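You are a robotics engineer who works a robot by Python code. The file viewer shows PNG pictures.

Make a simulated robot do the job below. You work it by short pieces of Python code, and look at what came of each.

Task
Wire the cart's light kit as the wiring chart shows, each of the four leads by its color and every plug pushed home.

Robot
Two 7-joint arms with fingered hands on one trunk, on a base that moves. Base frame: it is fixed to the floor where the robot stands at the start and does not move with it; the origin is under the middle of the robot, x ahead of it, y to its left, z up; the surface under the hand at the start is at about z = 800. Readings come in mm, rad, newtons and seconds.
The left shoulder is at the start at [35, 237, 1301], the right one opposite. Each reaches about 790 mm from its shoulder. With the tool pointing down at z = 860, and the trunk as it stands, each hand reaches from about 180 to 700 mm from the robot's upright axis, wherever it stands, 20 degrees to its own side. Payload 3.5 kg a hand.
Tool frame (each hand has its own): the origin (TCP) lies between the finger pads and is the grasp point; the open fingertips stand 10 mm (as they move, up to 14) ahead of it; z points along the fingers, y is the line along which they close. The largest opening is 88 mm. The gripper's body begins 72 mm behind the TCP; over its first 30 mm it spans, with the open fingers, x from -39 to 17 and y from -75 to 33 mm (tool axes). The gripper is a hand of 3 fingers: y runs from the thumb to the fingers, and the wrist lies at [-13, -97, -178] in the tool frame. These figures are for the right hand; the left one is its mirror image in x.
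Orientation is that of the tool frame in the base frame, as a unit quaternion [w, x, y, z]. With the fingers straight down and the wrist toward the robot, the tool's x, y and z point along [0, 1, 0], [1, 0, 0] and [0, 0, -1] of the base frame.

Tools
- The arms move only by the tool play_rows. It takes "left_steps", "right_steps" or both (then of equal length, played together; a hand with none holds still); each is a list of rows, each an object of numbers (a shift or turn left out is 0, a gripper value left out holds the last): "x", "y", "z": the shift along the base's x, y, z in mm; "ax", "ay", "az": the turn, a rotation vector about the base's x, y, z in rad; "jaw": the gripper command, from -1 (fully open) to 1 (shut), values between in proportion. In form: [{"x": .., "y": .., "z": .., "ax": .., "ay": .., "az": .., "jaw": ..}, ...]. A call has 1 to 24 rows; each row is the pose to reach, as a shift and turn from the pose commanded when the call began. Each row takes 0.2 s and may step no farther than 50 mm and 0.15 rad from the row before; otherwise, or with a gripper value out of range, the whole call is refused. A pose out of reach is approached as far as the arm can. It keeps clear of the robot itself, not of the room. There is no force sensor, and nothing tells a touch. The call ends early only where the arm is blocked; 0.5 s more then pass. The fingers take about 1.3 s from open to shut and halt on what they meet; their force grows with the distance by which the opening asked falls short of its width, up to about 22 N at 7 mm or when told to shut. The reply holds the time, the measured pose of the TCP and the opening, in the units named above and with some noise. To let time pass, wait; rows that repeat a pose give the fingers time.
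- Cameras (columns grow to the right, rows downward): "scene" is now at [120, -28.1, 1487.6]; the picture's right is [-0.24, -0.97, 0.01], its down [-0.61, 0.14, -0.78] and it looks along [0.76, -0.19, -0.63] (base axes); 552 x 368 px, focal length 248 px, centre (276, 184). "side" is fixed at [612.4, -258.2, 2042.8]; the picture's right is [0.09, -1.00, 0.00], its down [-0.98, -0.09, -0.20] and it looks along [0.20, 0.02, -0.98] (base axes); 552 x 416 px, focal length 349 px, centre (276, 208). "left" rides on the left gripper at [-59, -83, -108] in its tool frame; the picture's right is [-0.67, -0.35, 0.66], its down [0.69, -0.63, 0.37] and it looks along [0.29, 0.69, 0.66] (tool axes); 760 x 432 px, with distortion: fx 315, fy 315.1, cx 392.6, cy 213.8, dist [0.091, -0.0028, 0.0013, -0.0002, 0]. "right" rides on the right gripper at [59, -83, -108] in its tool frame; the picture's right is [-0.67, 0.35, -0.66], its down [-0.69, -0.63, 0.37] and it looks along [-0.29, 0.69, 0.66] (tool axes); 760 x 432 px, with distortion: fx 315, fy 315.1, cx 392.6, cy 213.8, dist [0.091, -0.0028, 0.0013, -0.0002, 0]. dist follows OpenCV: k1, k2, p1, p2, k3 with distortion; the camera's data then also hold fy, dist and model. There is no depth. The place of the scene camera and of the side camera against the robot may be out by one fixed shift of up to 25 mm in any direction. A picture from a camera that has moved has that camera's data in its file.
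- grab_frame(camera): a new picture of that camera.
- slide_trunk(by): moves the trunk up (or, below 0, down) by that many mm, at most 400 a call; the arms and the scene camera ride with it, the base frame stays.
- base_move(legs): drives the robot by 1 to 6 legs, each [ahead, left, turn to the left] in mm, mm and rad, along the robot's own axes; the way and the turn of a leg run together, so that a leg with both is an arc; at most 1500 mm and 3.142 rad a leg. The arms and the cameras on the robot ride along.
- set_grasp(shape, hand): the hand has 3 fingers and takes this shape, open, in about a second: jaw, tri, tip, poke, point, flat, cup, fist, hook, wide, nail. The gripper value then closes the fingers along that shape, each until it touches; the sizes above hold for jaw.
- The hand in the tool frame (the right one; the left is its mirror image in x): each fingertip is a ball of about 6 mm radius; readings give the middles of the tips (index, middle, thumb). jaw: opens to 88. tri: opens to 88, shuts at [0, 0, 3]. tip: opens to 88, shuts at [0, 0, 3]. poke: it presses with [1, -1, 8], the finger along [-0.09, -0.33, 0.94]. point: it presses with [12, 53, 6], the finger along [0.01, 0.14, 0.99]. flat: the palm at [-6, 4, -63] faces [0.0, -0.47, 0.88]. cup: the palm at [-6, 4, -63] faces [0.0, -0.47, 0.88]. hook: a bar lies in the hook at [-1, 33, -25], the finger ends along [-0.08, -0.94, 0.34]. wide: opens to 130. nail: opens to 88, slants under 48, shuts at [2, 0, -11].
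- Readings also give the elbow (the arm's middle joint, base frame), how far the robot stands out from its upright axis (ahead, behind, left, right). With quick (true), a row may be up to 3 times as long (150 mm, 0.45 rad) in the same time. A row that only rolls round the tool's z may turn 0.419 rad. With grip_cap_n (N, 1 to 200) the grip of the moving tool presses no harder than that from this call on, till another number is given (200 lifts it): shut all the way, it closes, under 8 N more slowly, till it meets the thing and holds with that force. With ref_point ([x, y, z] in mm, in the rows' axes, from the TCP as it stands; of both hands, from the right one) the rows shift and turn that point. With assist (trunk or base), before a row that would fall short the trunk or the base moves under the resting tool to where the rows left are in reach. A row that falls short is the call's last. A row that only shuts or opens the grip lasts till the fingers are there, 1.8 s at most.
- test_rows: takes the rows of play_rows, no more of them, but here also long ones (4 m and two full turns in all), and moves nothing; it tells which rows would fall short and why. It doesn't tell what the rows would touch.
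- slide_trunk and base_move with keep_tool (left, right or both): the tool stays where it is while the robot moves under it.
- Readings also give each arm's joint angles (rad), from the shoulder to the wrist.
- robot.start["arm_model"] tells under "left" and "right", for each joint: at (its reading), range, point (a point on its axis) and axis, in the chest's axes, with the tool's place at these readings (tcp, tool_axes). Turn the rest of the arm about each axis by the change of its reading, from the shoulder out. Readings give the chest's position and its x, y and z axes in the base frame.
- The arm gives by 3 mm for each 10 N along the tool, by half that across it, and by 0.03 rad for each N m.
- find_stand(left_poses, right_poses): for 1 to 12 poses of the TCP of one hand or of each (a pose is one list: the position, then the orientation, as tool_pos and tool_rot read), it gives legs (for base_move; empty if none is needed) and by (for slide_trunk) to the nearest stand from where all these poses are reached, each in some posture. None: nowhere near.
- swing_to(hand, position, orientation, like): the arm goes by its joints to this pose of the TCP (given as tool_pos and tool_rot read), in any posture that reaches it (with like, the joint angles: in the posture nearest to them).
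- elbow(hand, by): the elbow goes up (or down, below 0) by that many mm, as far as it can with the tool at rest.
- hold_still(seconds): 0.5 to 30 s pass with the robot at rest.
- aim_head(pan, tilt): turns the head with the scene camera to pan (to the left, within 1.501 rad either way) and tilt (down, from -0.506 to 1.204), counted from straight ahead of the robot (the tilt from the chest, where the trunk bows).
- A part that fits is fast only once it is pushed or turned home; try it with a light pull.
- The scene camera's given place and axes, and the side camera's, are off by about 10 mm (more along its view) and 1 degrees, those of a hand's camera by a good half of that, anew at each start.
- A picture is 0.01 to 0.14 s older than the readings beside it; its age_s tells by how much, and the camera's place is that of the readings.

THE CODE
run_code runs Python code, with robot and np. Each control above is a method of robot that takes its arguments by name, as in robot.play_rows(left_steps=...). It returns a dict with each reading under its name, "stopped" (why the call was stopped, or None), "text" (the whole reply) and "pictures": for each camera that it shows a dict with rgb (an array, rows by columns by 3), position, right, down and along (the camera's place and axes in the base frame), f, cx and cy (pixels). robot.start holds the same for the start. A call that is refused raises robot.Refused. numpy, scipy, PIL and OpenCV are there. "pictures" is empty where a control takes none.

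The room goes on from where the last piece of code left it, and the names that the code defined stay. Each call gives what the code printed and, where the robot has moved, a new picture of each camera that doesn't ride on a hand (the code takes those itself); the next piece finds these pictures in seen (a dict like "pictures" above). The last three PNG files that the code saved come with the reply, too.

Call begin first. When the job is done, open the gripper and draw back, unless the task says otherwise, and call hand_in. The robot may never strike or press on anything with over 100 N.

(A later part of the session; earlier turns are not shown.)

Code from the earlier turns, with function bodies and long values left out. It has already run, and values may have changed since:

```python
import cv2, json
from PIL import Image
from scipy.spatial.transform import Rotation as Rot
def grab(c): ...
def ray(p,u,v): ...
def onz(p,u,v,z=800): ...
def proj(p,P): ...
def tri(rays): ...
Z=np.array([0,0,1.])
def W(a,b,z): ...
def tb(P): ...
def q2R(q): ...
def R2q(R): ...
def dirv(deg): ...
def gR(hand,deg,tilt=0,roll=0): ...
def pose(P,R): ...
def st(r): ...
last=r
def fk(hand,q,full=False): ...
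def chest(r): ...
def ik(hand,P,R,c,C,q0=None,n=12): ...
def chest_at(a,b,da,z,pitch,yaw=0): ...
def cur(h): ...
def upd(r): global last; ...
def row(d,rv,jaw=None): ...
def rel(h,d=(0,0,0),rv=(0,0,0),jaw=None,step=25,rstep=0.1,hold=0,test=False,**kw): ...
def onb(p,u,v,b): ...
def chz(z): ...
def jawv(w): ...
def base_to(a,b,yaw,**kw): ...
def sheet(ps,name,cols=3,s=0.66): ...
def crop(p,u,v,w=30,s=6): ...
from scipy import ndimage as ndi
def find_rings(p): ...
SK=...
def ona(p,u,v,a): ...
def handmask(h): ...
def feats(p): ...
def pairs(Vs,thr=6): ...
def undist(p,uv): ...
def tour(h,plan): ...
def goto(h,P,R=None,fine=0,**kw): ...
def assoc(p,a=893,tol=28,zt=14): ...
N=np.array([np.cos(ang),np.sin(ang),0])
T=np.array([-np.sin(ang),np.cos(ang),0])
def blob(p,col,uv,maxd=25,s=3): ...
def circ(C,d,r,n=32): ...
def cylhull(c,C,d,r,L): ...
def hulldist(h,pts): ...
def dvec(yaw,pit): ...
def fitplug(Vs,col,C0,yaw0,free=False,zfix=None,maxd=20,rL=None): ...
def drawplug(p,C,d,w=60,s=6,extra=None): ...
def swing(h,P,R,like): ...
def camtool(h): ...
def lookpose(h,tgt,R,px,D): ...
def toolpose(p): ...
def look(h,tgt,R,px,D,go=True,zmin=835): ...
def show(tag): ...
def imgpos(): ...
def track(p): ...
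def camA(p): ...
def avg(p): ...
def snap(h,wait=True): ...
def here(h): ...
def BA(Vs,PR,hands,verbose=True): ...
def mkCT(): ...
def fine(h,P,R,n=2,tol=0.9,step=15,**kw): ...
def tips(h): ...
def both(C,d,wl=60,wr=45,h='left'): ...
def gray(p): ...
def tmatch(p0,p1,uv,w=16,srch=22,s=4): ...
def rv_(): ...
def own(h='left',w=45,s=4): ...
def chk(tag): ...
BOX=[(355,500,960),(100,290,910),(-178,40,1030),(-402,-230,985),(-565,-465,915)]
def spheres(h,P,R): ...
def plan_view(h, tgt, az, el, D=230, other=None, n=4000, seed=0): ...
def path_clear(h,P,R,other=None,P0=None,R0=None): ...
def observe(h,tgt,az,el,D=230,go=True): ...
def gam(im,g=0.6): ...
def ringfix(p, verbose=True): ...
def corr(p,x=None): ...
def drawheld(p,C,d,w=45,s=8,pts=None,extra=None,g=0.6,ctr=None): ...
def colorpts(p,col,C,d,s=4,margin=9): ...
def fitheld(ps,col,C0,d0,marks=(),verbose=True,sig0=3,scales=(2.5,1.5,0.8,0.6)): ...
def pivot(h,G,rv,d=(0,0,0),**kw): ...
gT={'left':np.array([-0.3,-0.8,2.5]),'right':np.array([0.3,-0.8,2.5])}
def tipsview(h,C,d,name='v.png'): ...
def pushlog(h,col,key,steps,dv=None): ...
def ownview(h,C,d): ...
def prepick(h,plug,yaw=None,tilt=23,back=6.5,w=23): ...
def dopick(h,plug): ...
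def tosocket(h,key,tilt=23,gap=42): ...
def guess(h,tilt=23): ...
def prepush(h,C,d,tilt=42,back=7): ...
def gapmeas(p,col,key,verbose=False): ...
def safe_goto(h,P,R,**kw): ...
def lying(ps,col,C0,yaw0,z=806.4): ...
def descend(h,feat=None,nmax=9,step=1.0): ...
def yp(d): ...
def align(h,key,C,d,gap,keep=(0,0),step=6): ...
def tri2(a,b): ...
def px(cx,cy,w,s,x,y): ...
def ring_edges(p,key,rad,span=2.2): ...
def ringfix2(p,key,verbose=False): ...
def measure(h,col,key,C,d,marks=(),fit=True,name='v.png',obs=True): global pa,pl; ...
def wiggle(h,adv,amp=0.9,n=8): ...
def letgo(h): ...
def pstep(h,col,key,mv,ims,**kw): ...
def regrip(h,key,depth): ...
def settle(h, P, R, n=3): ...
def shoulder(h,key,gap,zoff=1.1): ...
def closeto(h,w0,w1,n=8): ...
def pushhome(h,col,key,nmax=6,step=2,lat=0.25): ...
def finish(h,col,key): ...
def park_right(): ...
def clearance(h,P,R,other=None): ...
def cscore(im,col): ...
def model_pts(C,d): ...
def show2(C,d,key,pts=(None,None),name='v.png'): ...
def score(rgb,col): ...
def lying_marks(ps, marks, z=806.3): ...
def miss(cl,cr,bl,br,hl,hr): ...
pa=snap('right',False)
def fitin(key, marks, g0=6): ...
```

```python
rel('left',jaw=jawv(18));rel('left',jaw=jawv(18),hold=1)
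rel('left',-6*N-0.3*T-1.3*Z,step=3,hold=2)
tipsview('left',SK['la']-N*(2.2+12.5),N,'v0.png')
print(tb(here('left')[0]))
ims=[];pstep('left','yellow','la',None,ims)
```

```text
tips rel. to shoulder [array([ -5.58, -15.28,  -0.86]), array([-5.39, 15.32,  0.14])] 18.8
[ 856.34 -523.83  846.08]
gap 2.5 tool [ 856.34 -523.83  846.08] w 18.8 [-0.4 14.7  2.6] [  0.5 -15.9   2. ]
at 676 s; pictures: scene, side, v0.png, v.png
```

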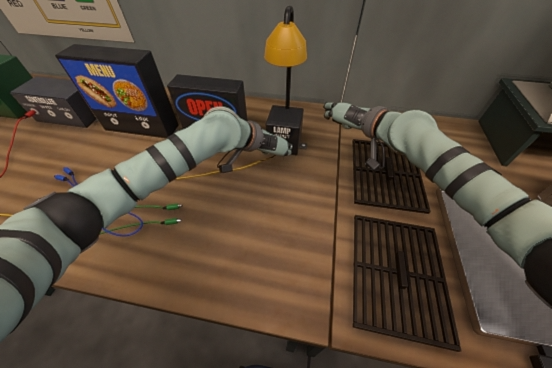

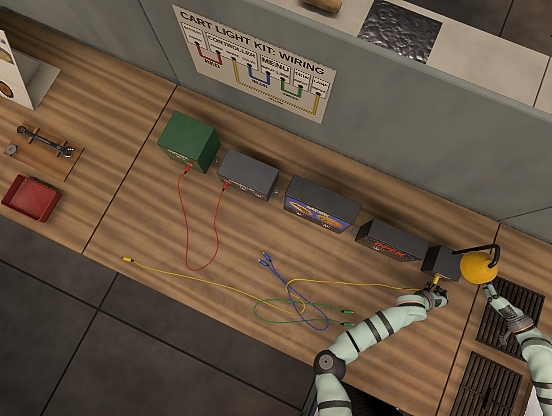

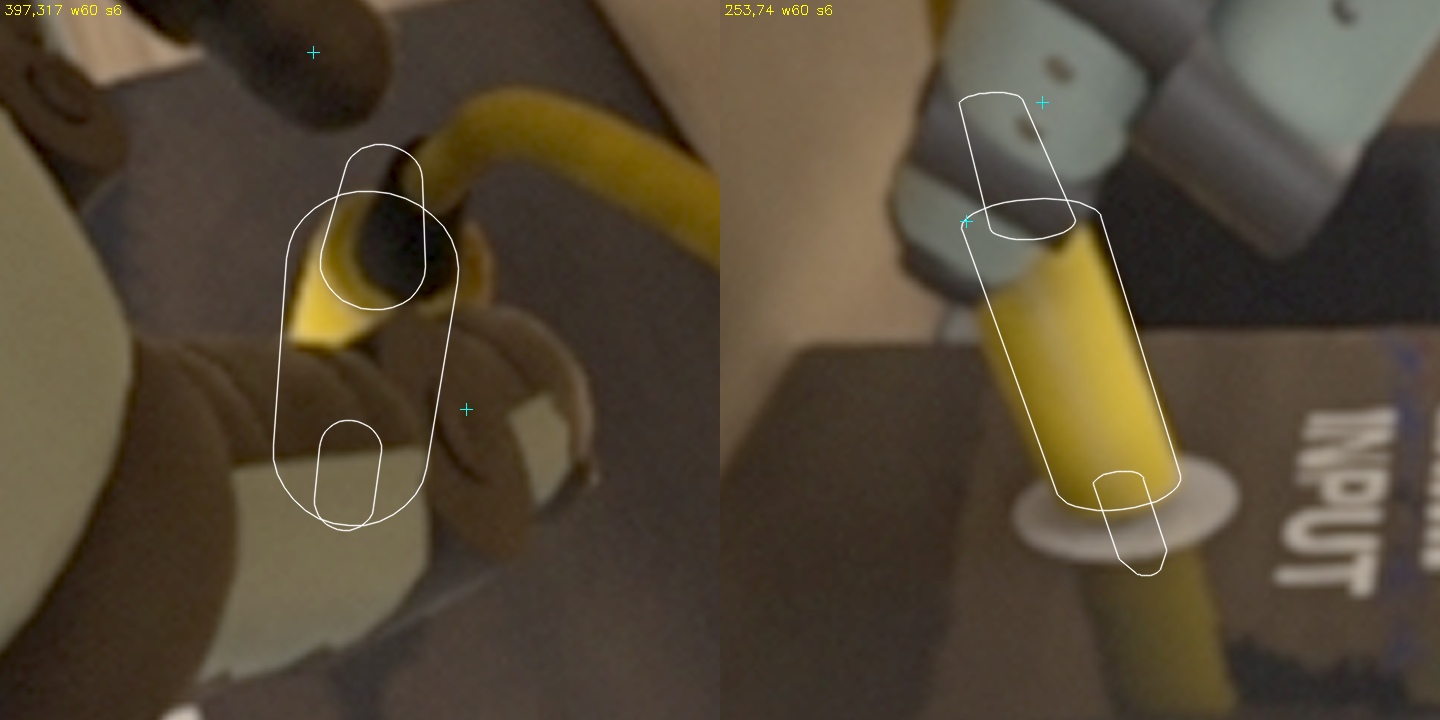

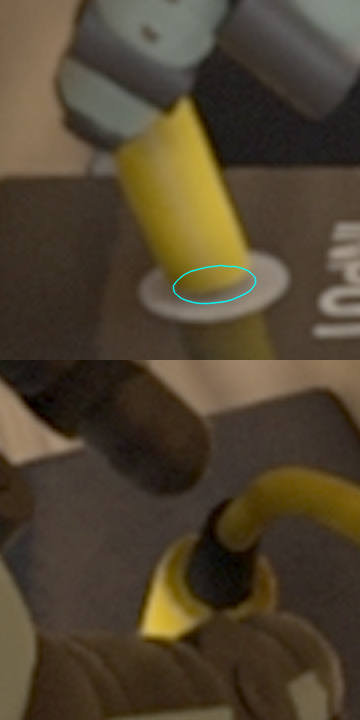

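```python
rel('left',-1.0*N-0.5*Z,hold=2)
closeto('left',18,5,4)
ims=[]
pstep('left','yellow','la',None,ims)
pstep('left','yellow','la',1.3*Z+0.5*N,ims)
pstep('left','yellow','la',1.5*N,ims)
pstep('left','yellow','la',1.3*N+0.15*T,ims)
```

```text
gap 2.2 tool [ 852.59 -523.08  845.41] w 6.9 [-0.7  6.8  3. ] [ 1.6 -6.8  0.4]
gap 2.0 tool [ 853.3  -524.07  847.1 ] w 5.1 [-0.6  7.7  2.9] [-0.8 -6.8  1.9]
gap 2.1 tool [ 857.17 -523.04  848.13] w 6.1 [-0.6  7.7  2.9] [-0.8 -6.8  1.9]
gap 2.1 tool [ 857.54 -522.16  847.71] w 2.7 [-1.   9.2  3.7] [-0.1 -7.9  3. ]
at 683 s; pictures: scene, side, v.png
```

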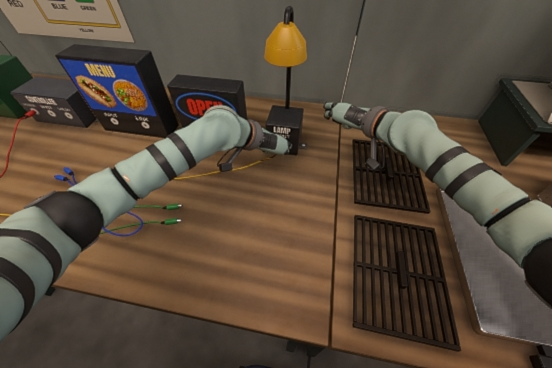

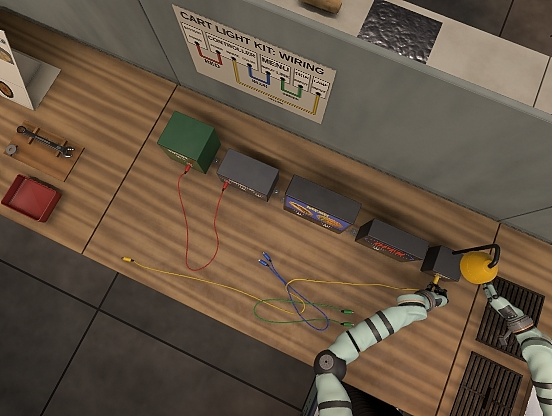

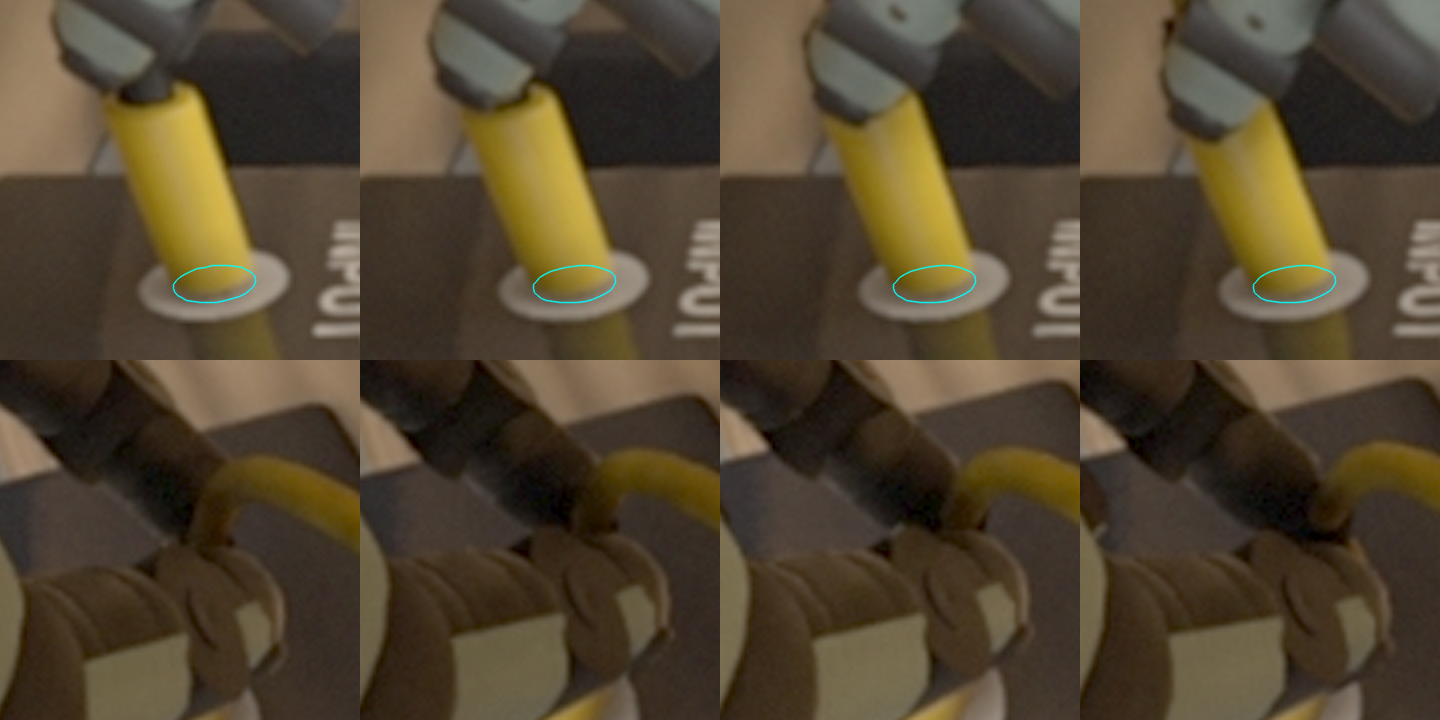

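```python
rel('left',jaw=jawv(16));rel('left',jaw=jawv(16),hold=1)
rel('left',-2.0*N-1.7*Z-0.6*T,step=3,hold=2)
closeto('left',16,5,4)
ims=[]
pstep('left','yellow','la',None,ims)
pstep('left','yellow','la',1.5*N,ims)
pstep('left','yellow','la',1.3*N,ims)
pstep('left','yellow','la',1.3*N+0.15*T,ims)
```

```text
gap 2.7 tool [ 856.08 -524.15  847.44] w 5.1 [-2.1  3.3  1.9] [ 1.3 -5.3  1.3]
gap 2.8 tool [ 857.49 -523.98  846.78] w 3.6 [-0.8  7.   2.5] [-0.4 -8.2  2.1]
gap 2.9 tool [ 858.44 -524.41  846.63] w 3.3 [-1.   6.   2.5] [-0.4 -8.2  2.1]
gap 2.7 tool [ 859.08 -524.13  847.16] w 4.3 [-1.   6.   2.5] [-1.3 -7.   2.2]
at 692 s; pictures: scene, side, v.png
```

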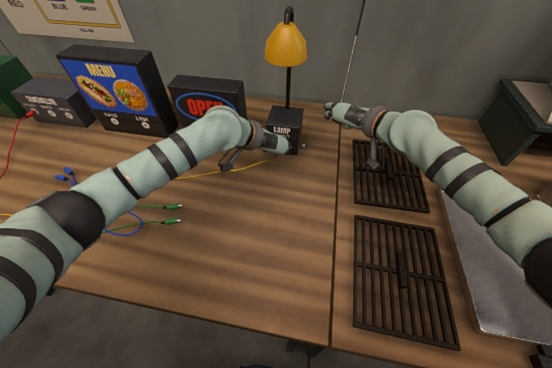

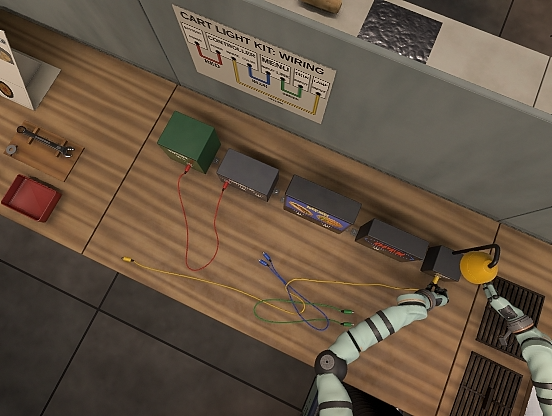

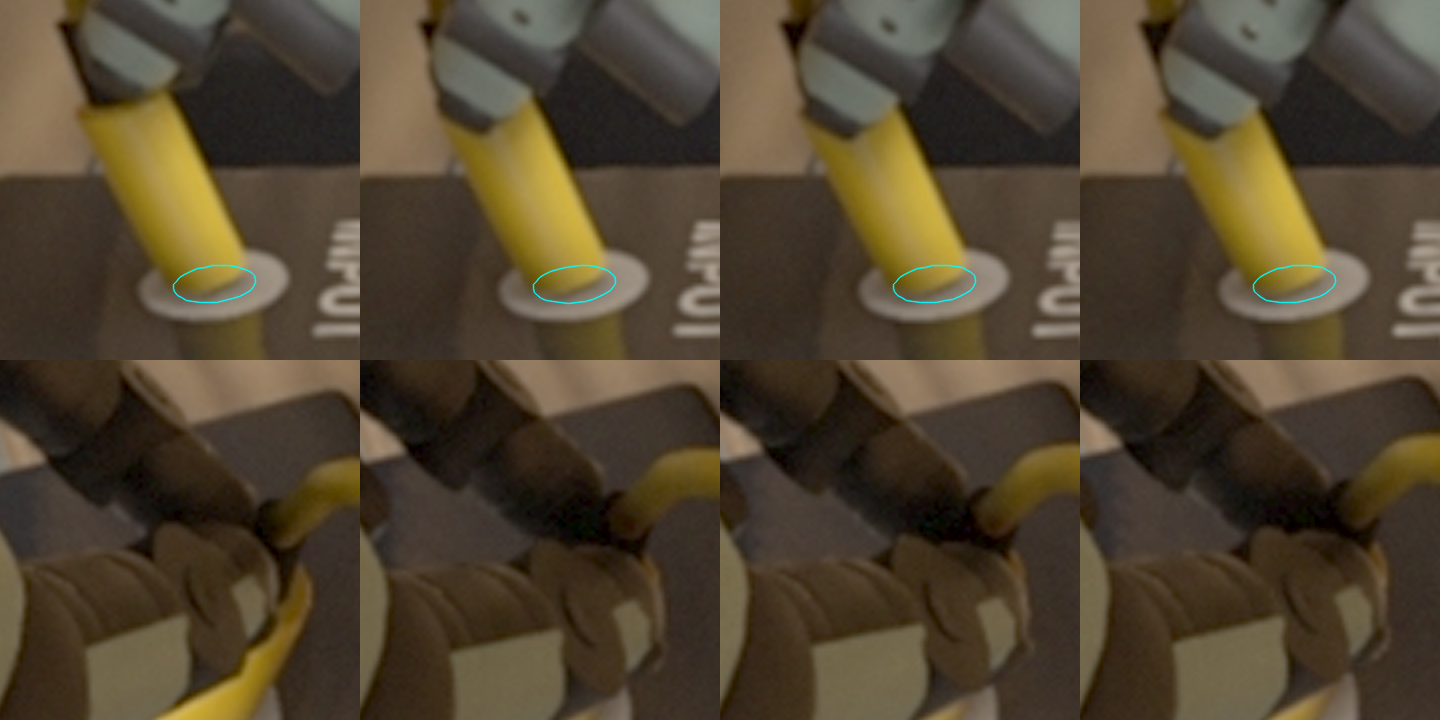

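```python
rel('left',jaw=jawv(22));rel('left',jaw=jawv(22),hold=1)
rel('left',-8*N+10*Z,step=5,hold=1);rel('left',-14*N+4*Z,step=8,hold=1)
C,d=measure('left','yellow','la',SK['la']-N*15-Z*2,dvec(0,8))
print(gapmeas(pa,'yellow','la',True))
```

```text
ring left 22 [1.37 0.5  0.  ] 0.16
ring right 56 [ 0.67 -0.88  0.  ] 0.07
held [ 876.05 -522.63  843.72] yaw,pitch [-7.31  4.96] tip [ 898.08 -525.45  845.65] sd [0.67 0.92 0.37 5.84 2.07]
tip-socket [ 7.48 -2.2   0.88] w 24.7 tool [ 837.53 -521.88  859.34]
[3.  2.8 2.6 2.3 2.1]
2.6000000000000005
at 697 s; pictures: scene, side, v.png
```

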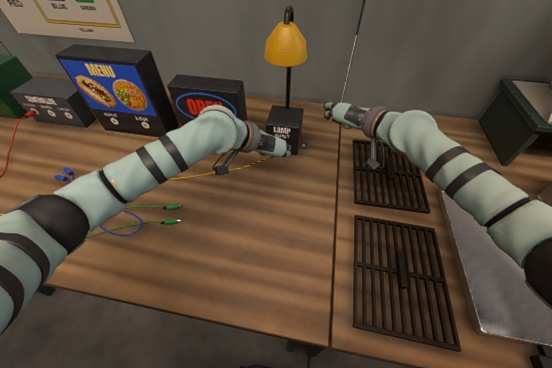

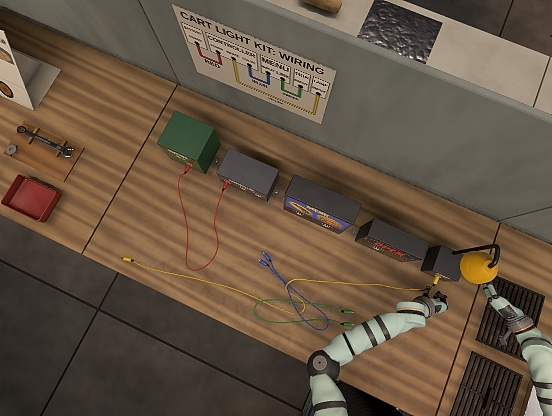

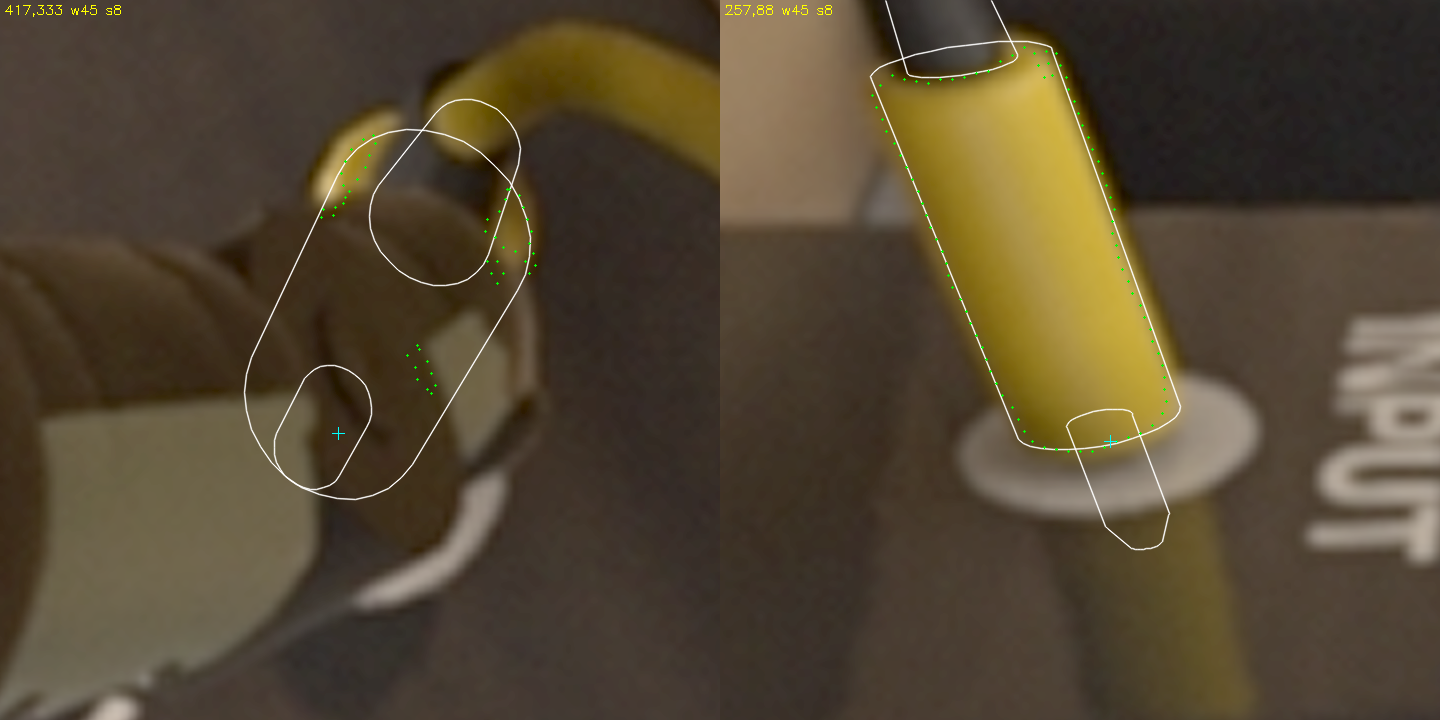

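```python
def place_tips(h,G,w=22,tilt=42):
    if last[h+'_shape']!='tip': upd(robot.set_grasp(shape='tip',hand=h))
    rel(h,jaw=jawv(w),grip_cap_n=200)
    Rp=gR(h,0,tilt);Pp=G-Rp@gT[h]
    p0,R0=here(h);rel(h,Pp+Z*12-N*8-p0,Rot.from_matrix(Rp@R0.T).as_rotvec(),hold=2,step=10);es=[]
    for k in (4,3,2,1):
        es.append(here(h)[0]-(Pp+Z*3*k-N*2*k))
        rel(h,-Z*3+N*2-(np.mean(es,0) if k==1 else 0),hold=2)
    print('errors',[tb(e) for e in es],'now',tb(here(h)[0]-Pp))
C=SK['la']-N*14.8-Z*1.0;d=dvec(-1,4)
place_tips('left',C-d*6+Z*0.2)
tipsview('left',C,d,'v0.png')
```

```text
errors [array([ 1.22, -0.96, -1.18]), array([ 1.27,  0.29, -1.05]), array([ 1.4 , -0.29, -0.17]), array([ 0.41, -0.18,  0.35])] now [ 0.95  0.29 -0.7 ]
tips rel. to shoulder [array([  7.97, -17.32,   0.12]), array([ 6.22, 18.08,  0.51])] 24.7
at 701 s; pictures: scene, side, v0.png
```

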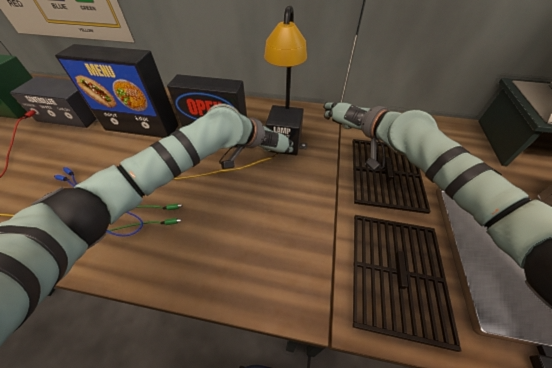

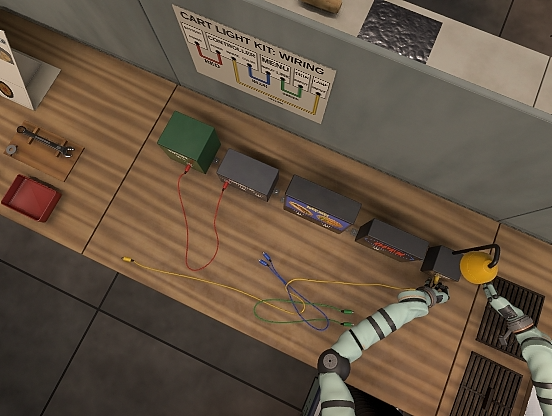

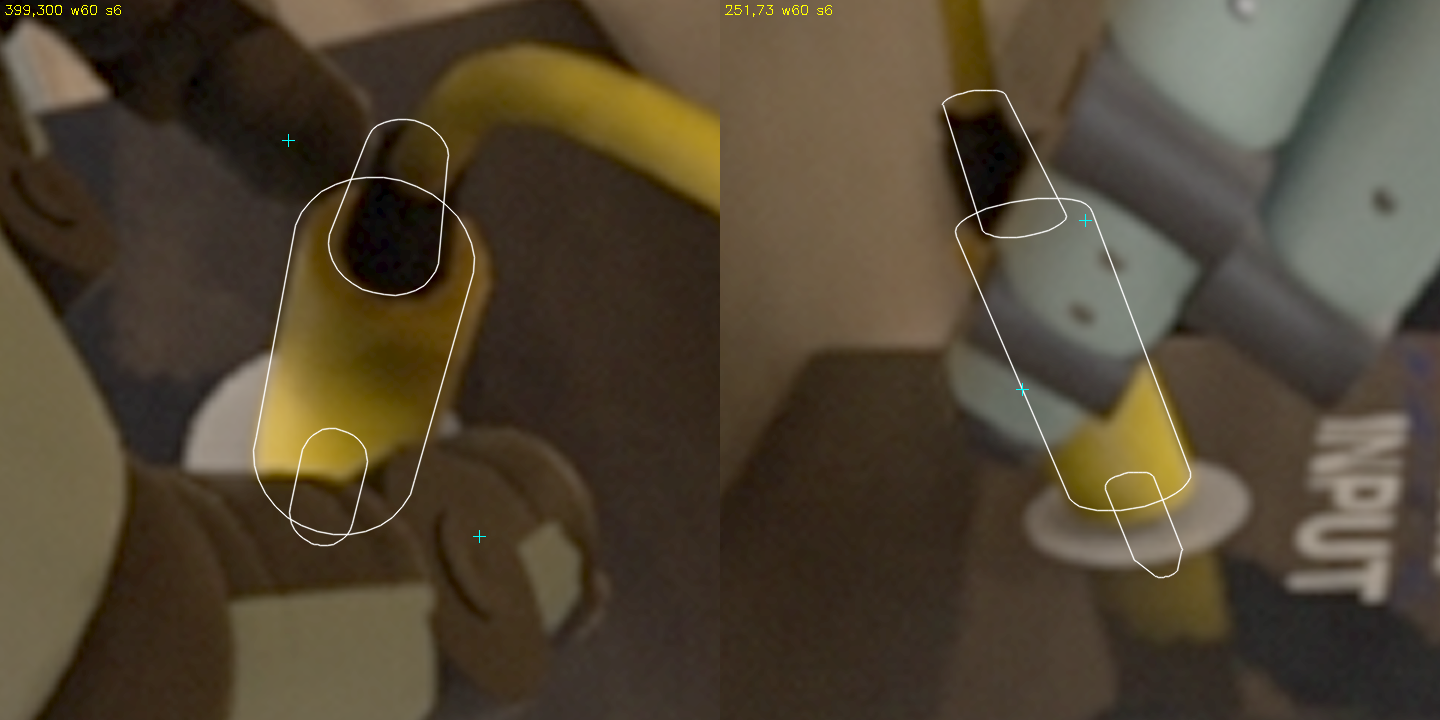

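```python
closeto('left',22,8,5)
ims=[]
pstep('left','yellow','la',None,ims)
pstep('left','yellow','la',1.2*Z+0.5*N,ims)
closeto('left',5,4,1)
pstep('left','yellow','la',1.5*N,ims)
pstep('left','yellow','la',1.5*N+0.2*T,ims)
```

```text
gap 2.3 tool [ 869.2  -523.65  845.14] w 13.0 [-1.5  9.5  2.1] [-1.5 -9.7  1.2]
gap 2.3 tool [ 867.95 -524.25  845.84] w 12.9 [-1.5  9.5  2.1] [-1.5 -9.7  1.2]
gap 2.0 tool [ 868.33 -524.66  846.26] w 12.2 [-1.5  9.5  2.1] [-0.4 -9.3  1.5]
gap 2.0 tool [ 869.27 -524.37  845.79] w 12.2 [-1.5  9.5  2.1] [-0.4 -9.3  1.5]
at 708 s; pictures: scene, side, v.png
```

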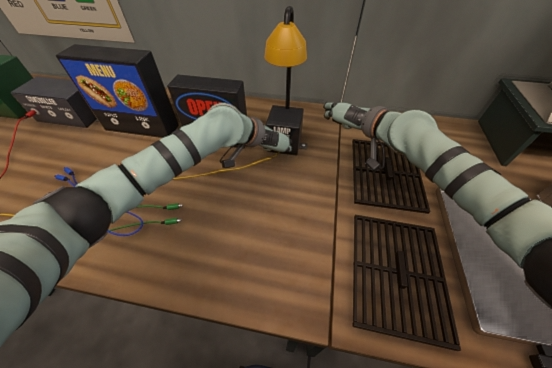

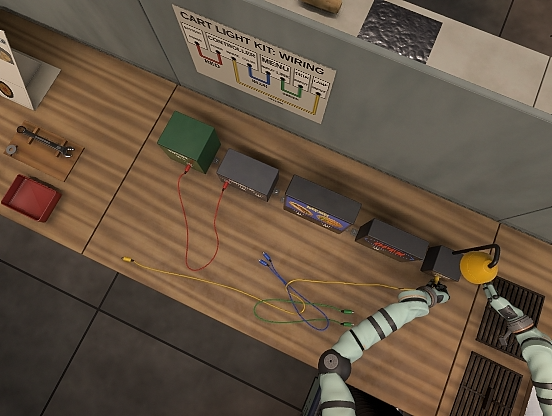

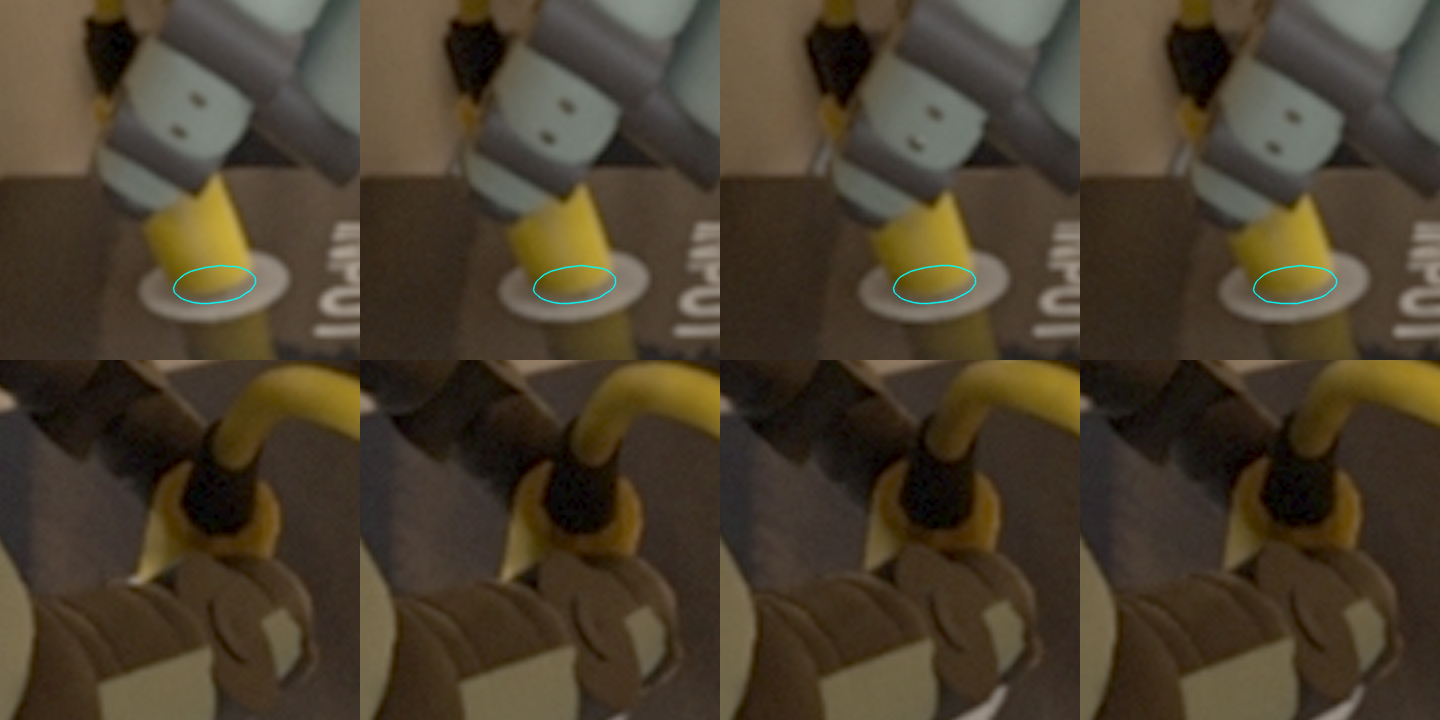

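```python
ims=[]
pstep('left','yellow','la',1.3*Z+0.5*N,ims)
pstep('left','yellow','la',1.5*N+0.2*T,ims)
pstep('left','yellow','la',1.5*N+0.2*T,ims)
pstep('left','yellow','la',1.5*N+0.2*T,ims)
```

```text
gap 1.7 tool [ 869.51 -524.37  848.04] w 12.2 [-0.9  9.5  1.9] [-0.4 -9.3  1.5]
gap 1.5 tool [ 871.01 -525.09  848.55] w 12.2 [-0.9  9.5  1.9] [-0.4 -9.3  1.5]
gap 1.4 tool [ 871.5  -524.35  848.23] w 12.2 [-0.9  9.5  1.9] [-2.2 -9.2  0.6]
gap 1.3 tool [ 870.76 -524.79  848.38] w 12.1 [-0.9  9.5  1.9] [-2.2 -9.2  0.6]
at 712 s; pictures: scene, side, v.png
```

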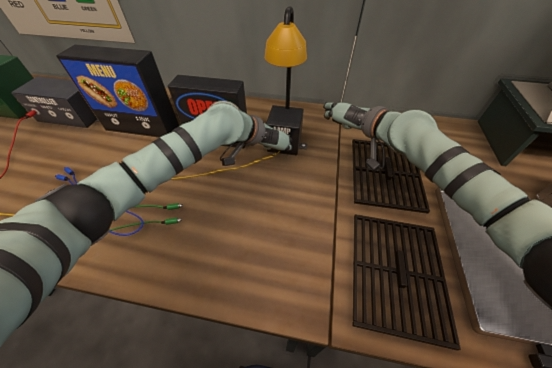

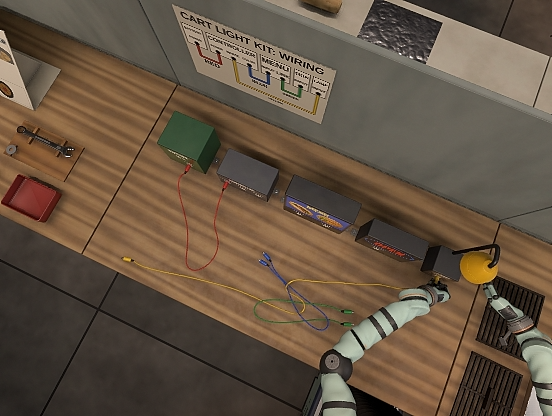

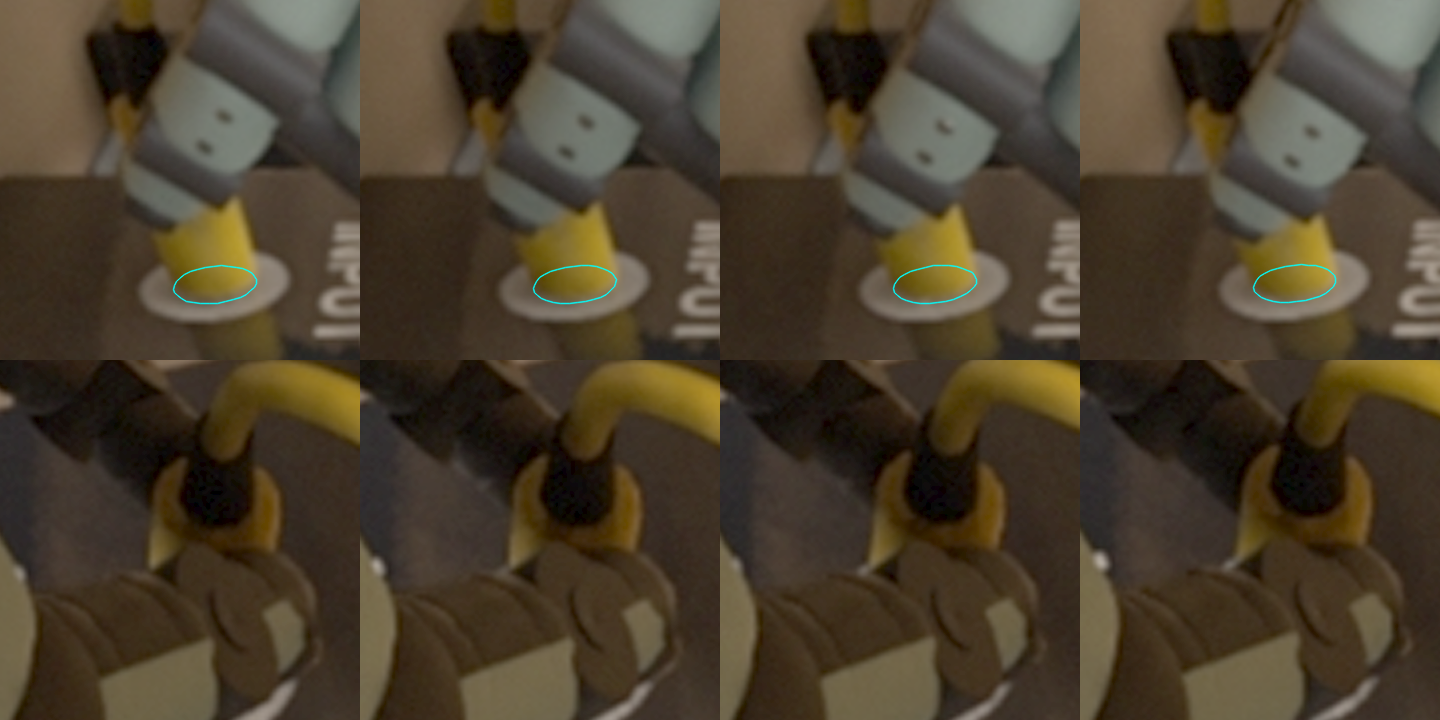

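```python
ims=[]
wiggle('left',0.5,amp=0.8)
pstep('left','yellow','la',None,ims)
wiggle('left',1.2,amp=0.8)
pstep('left','yellow','la',None,ims)
wiggle('left',1.2,amp=0.8)
pstep('left','yellow','la',None,ims)
```

```text
gap 1.3 tool [ 872.63 -524.19  849.01] w 11.1 [-0.9  9.5  1.9] [ -2.3 -10.7   1.8]
gap 1.3 tool [ 873.52 -524.24  849.33] w 11.0 [-0.9  9.5  1.9] [ -2.3 -10.7   1.8]
gap 2.8 tool [ 878.36 -528.31  851.53] w 4.9 [-3.   2.5 -0.2] [ 6.4  3.1 -2. ]
at 718 s; pictures: scene, side, v.png
```

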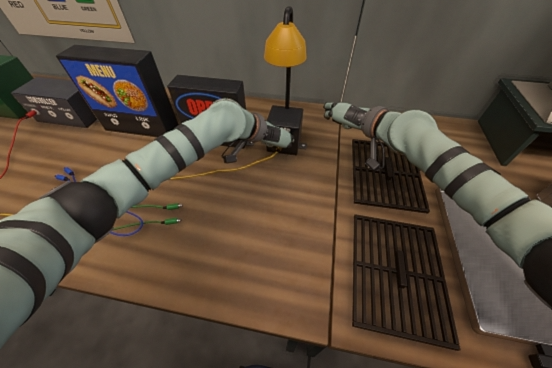

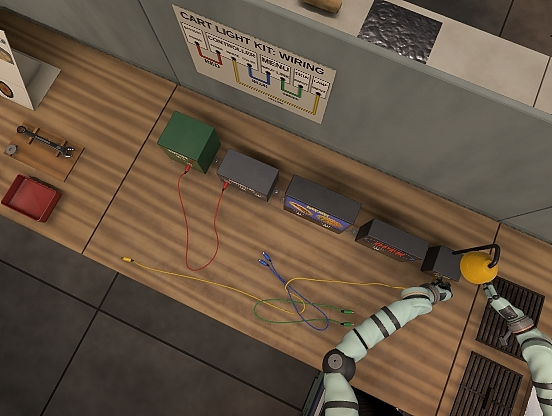

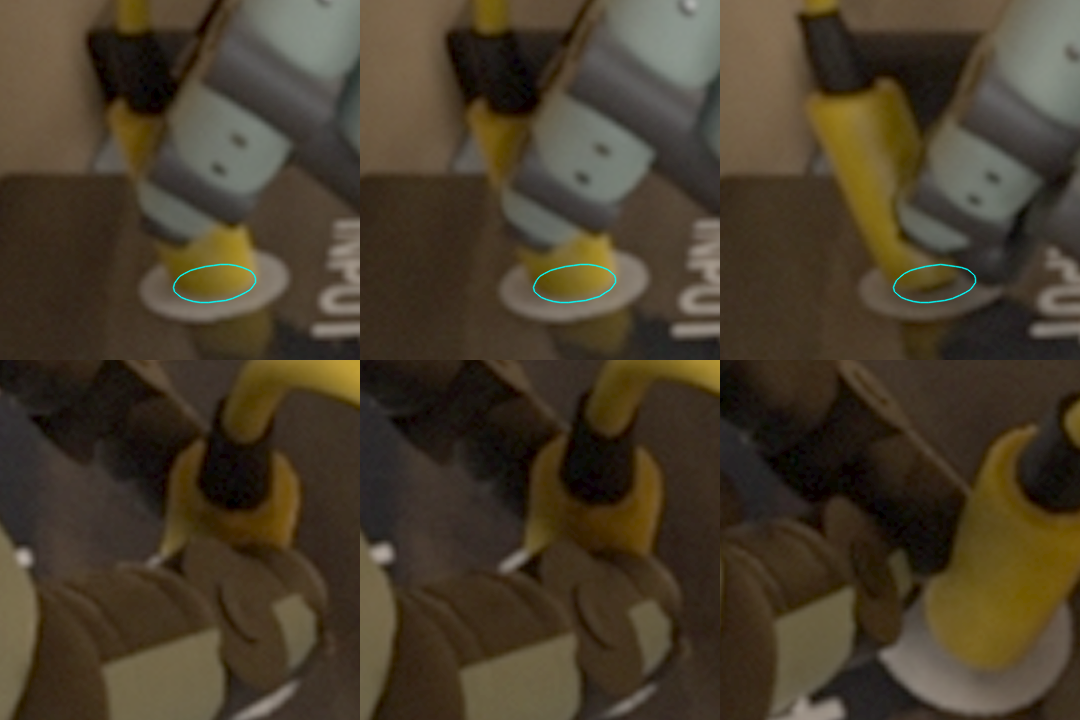

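```python
rel('left',6*Z-5*N,step=3,hold=1)
rel('left',jaw=jawv(24));rel('left',jaw=jawv(24),hold=1)
rel('left',-36*N+16*Z+4*T,step=10,hold=1)
C,d=measure('left','yellow','la',SK['la']-N*15-Z*1,dvec(0,4))
print(gapmeas(pa,'yellow','la',True))
```

```text
ring left 21 [0.3  1.03 0.  ] 0.11
ring right 56 [ 0.34 -1.49  0.  ] 0.07
held [ 876.05 -522.31  844.06] yaw,pitch [-4.41  2.31] tip [ 898.27 -524.02  844.96] sd [0.28 0.21 0.12 1.68 0.91]
tip-socket [ 7.66 -0.77  0.19] w 23.5 tool [ 838.62 -519.4   868.5 ]
[3.  2.8 2.5 2.5 2.4]
2.5
at 722 s; pictures: scene, side, v.png
```

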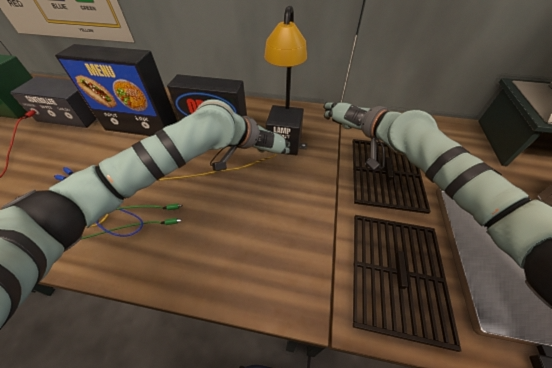

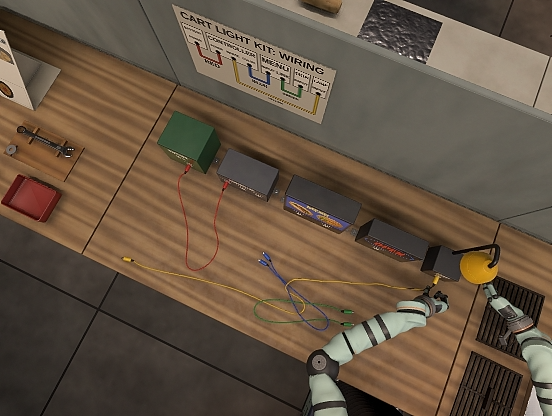

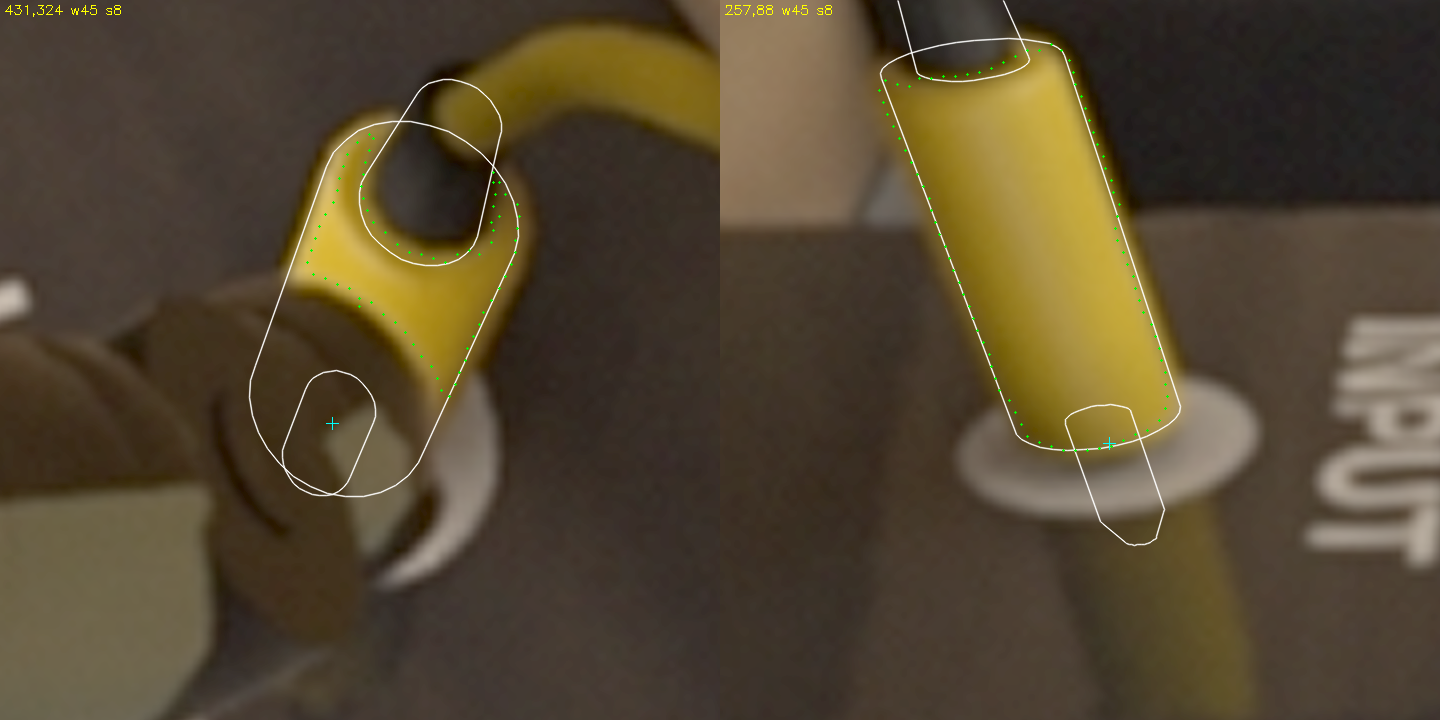

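```python
print(BOX)
for az,el,D in [(5,15,170),(6,20,190),(8,20,200),(10,20,180)]:
    print(az,el,D);observe('right',SK['la']-N*8,az,el,D,go=False)
```

```text
[(355, 500, 960), (100, 290, 910), (-178, 40, 1030), (-402, -230, 985), (-565, -465, 915), (-580, -465, 1200)]
5 15 170
no view 0 []
6 20 190
no view 0 []
8 20 200
no view 2 [3, -2]
10 20 180
no view 0 []
at 722 s; pictures: none, as the robot has not moved
```

```python
for az in (5,10,14):
  for el in (10,25,40):
    for D in (170,210,250):
        print(az,el,D,end=' ');observe('right',SK['la']-N*8,az,el,D,go=False)
```

```text
5 10 170 no view 0 []
5 10 210 no view 0 []
5 10 250 view [ 907.09 -629.48  941.37] px [370.  87.] clear 22 16 reach 560
5 25 170 no view 0 []
5 25 210 view [ 809.01 -586.74  862.  ] px [242. 329.] clear 16 8 reach 560
5 25 250 view [ 907.23 -601.7   975.16] px [330.  73.] clear 36 36 reach 556
5 40 170 no view 0 []
5 40 210 view [ 788.29 -595.25  879.59] px [159. 311.] clear 14 12 reach 559
5 40 250 view [ 883.61 -559.39  999.12] px [282.  81.] clear 25 25 reach 560
10 10 170 no view 0 []
10 10 210 no view 1 [-7]
10 10 250 view [ 912.29 -639.5   943.79] px [315.  75.] clear 23 23 reach 558
10 25 170 no view 0 []
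10 25 210 view [ 907.31 -568.09  958.  ] px [330.  73.] clear 14 14 reach 556
10 25 250 view [ 914.35 -609.22  970.47] px [315.  75.] clear 47 43 reach 552
10 40 170 no view 0 []
10 40 210 no view 5 [-2, -3, 0, -7, -5]
10 40 250 view [ 902.96 -566.26  991.39] px [330.  73.] clear 30 30 reach 550
14 10 170 no view 0 []
14 10 210 view [ 914.95 -603.55  935.96] px [315.  75.] clear 16 16 reach 559
14 10 250 view [ 921.89 -645.71  918.91] px [346.  85.] clear 24 24 reach 557
14 25 170 no view 0 []
14 25 210 view [ 897.41 -569.    969.12] px [248.  86.] clear 26 26 reach 557
14 25 250 view [ 912.   -615.64  980.98] px [230.  83.] clear 34 34 reach 555
14 40 170 no view 0 []
14 40 210 view [ 781.82 -587.27  870.37] px [166. 289.] clear 16 11 reach 530
14 40 250 view [ 859.12 -554.98 1004.49] px [226.  97.] clear 29 27 reach 538
at 722 s; pictures: scene, side
```

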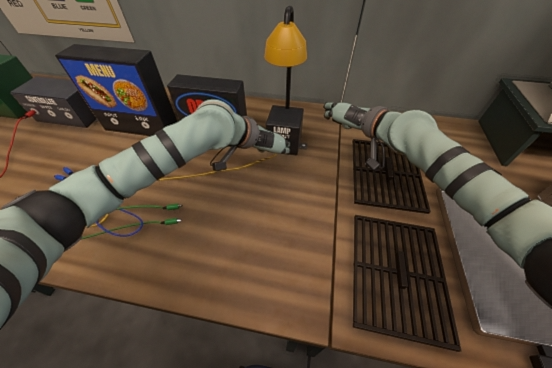

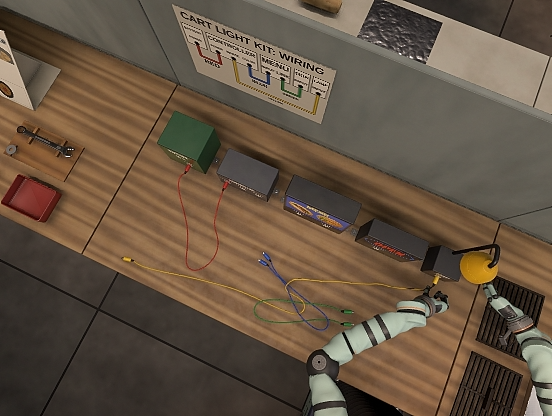

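```python
pa=observe('right',SK['la']-N*8,5,10,250)
pa=ringfix2(pa,'la',True)
u=proj(corr(pa),SK['la']-N*12)[0]
Image.fromarray(gam(crop(pa,u[0],u[1],36,10))).save('v0.png');print(gapmeas(pa,'yellow','la',True))
```

```text
view [ 907.09 -629.48  941.37] px [370.  87.] clear 22 16 reach 560
ring right 65 [ 1.6  -0.92  0.  ] 0.22
[2.6]
2.6000000000000005
at 726 s; pictures: scene, side, v0.png
```

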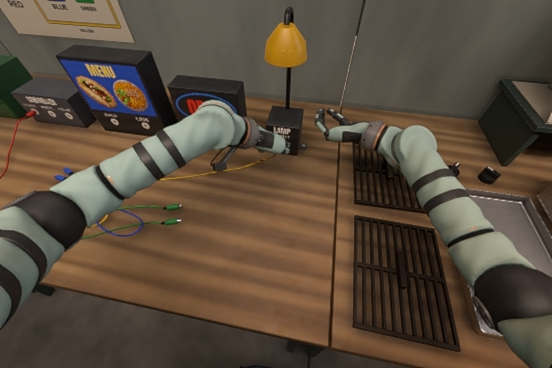

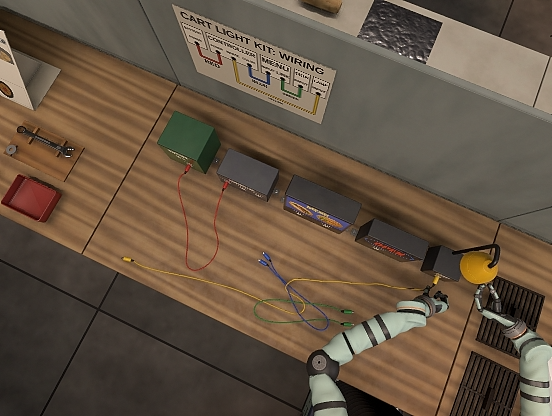

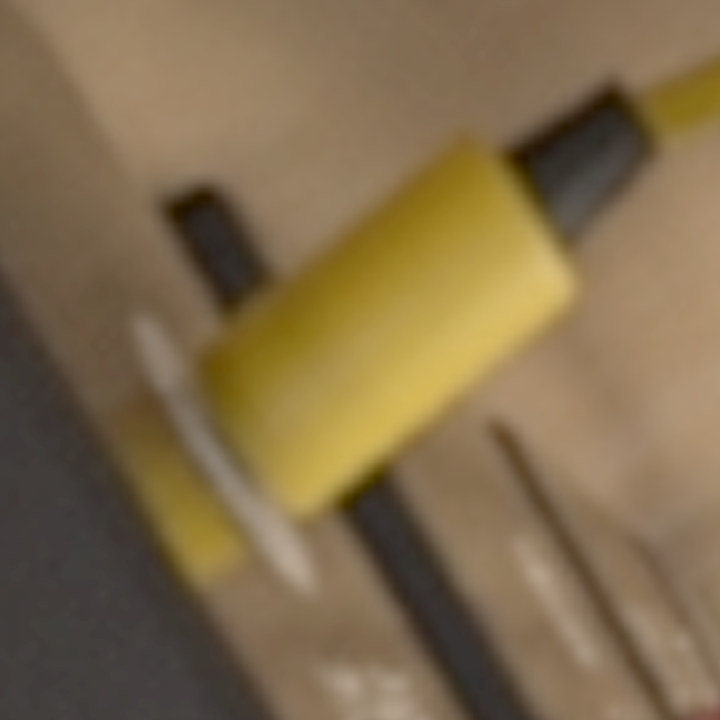

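```python
pRef=pa
def axprof(p,ref,key,off=0):
    c=corr(ref);S=SK[key];v=c['position']-S;v-=N*(v@N);v/=np.linalg.norm(v);w=np.cross(N,v)
    g=np.linspace(-8,42,251);im=np.asarray(p['rgb']).astype(np.float32);out=[]
    for o in off:
        uv=proj(c,S+w*o-np.outer(g,N));out.append(np.stack([ndi.map_coordinates(im[...,k],[uv[:,1],uv[:,0]],order=3) for k in range(3)],1))
    return g,np.array(out)
def strip(p,ref,key,s=12):
    g,o=axprof(p,ref,key,np.linspace(-14,14,141));im=cv2.resize(gam(np.clip(o,0,255)),None,fx=2.4,fy=2.4,interpolation=cv2.INTER_CUBIC)
    for x in (0,25,35): cv2.line(im,(int((x+8)*12),0),(int((x+8)*12),40),(0,255,255),1);cv2.line(im,(int((x+8)*12),im.shape[0]-40),(int((x+8)*12),im.shape[0]),(0,255,255),1)
    cv2.line(im,(0,im.shape[0]//2),(40,im.shape[0]//2),(0,255,255),1);cv2.line(im,(im.shape[1]-40,im.shape[0]//2),(im.shape[1],im.shape[0]//2),(0,255,255),1)
    return im
def pstep2(h,key,mv,ims,ref):
    o_='left' if h=='right' else 'right'
    if mv is not None: rel(h,mv,step=1.0,hold=2)
    p=snap(o_,False);p1=snap(h,False);tp=np.array(last[h+'_fingertips'])
    print('tool',tb(toolpose(p1)[0]),'w',last[h+'_grip_width'],tp[0],tp[2])
    a=strip(p,ref,key);b=cv2.resize(gam(crop(p1,395 if h=='left' else 390,290,45,4)),(a.shape[0],a.shape[0]))
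    ims.append(np.hstack([a,b]));Image.fromarray(np.vstack(ims[-4:])).save('v.png');return p
C=SK['la']-N*14.7-Z*0.6;d=dvec(-2,2.5)
place_tips('left',C-d*7-Z*0.6)
ims=[np.hstack([strip(pRef,pRef,'la'),np.zeros((338,338,3),np.uint8)])]
pstep2('left','la',None,ims,pRef)
closeto('left',22,7,5)
pstep2('left','la',None,ims,pRef)
```

```text
errors [array([-1.22,  0.18,  1.42]), array([-0.75,  0.33, -0.16]), array([-0.33, -0.3 ,  1.47]), array([0.67, 0.59, 0.16])] now [ 1.   -0.7  -1.23]
tool [ 868.47 -524.51  844.09] w 22.3 [ 0.  17.   3.5] [  0.1 -18.    1.9]
tool [ 868.15 -524.41  843.56] w 9.9 [-0.5  6.5  2.3] [ 0.7 -8.   2.2]
at 733 s; pictures: scene, side, v.png
```

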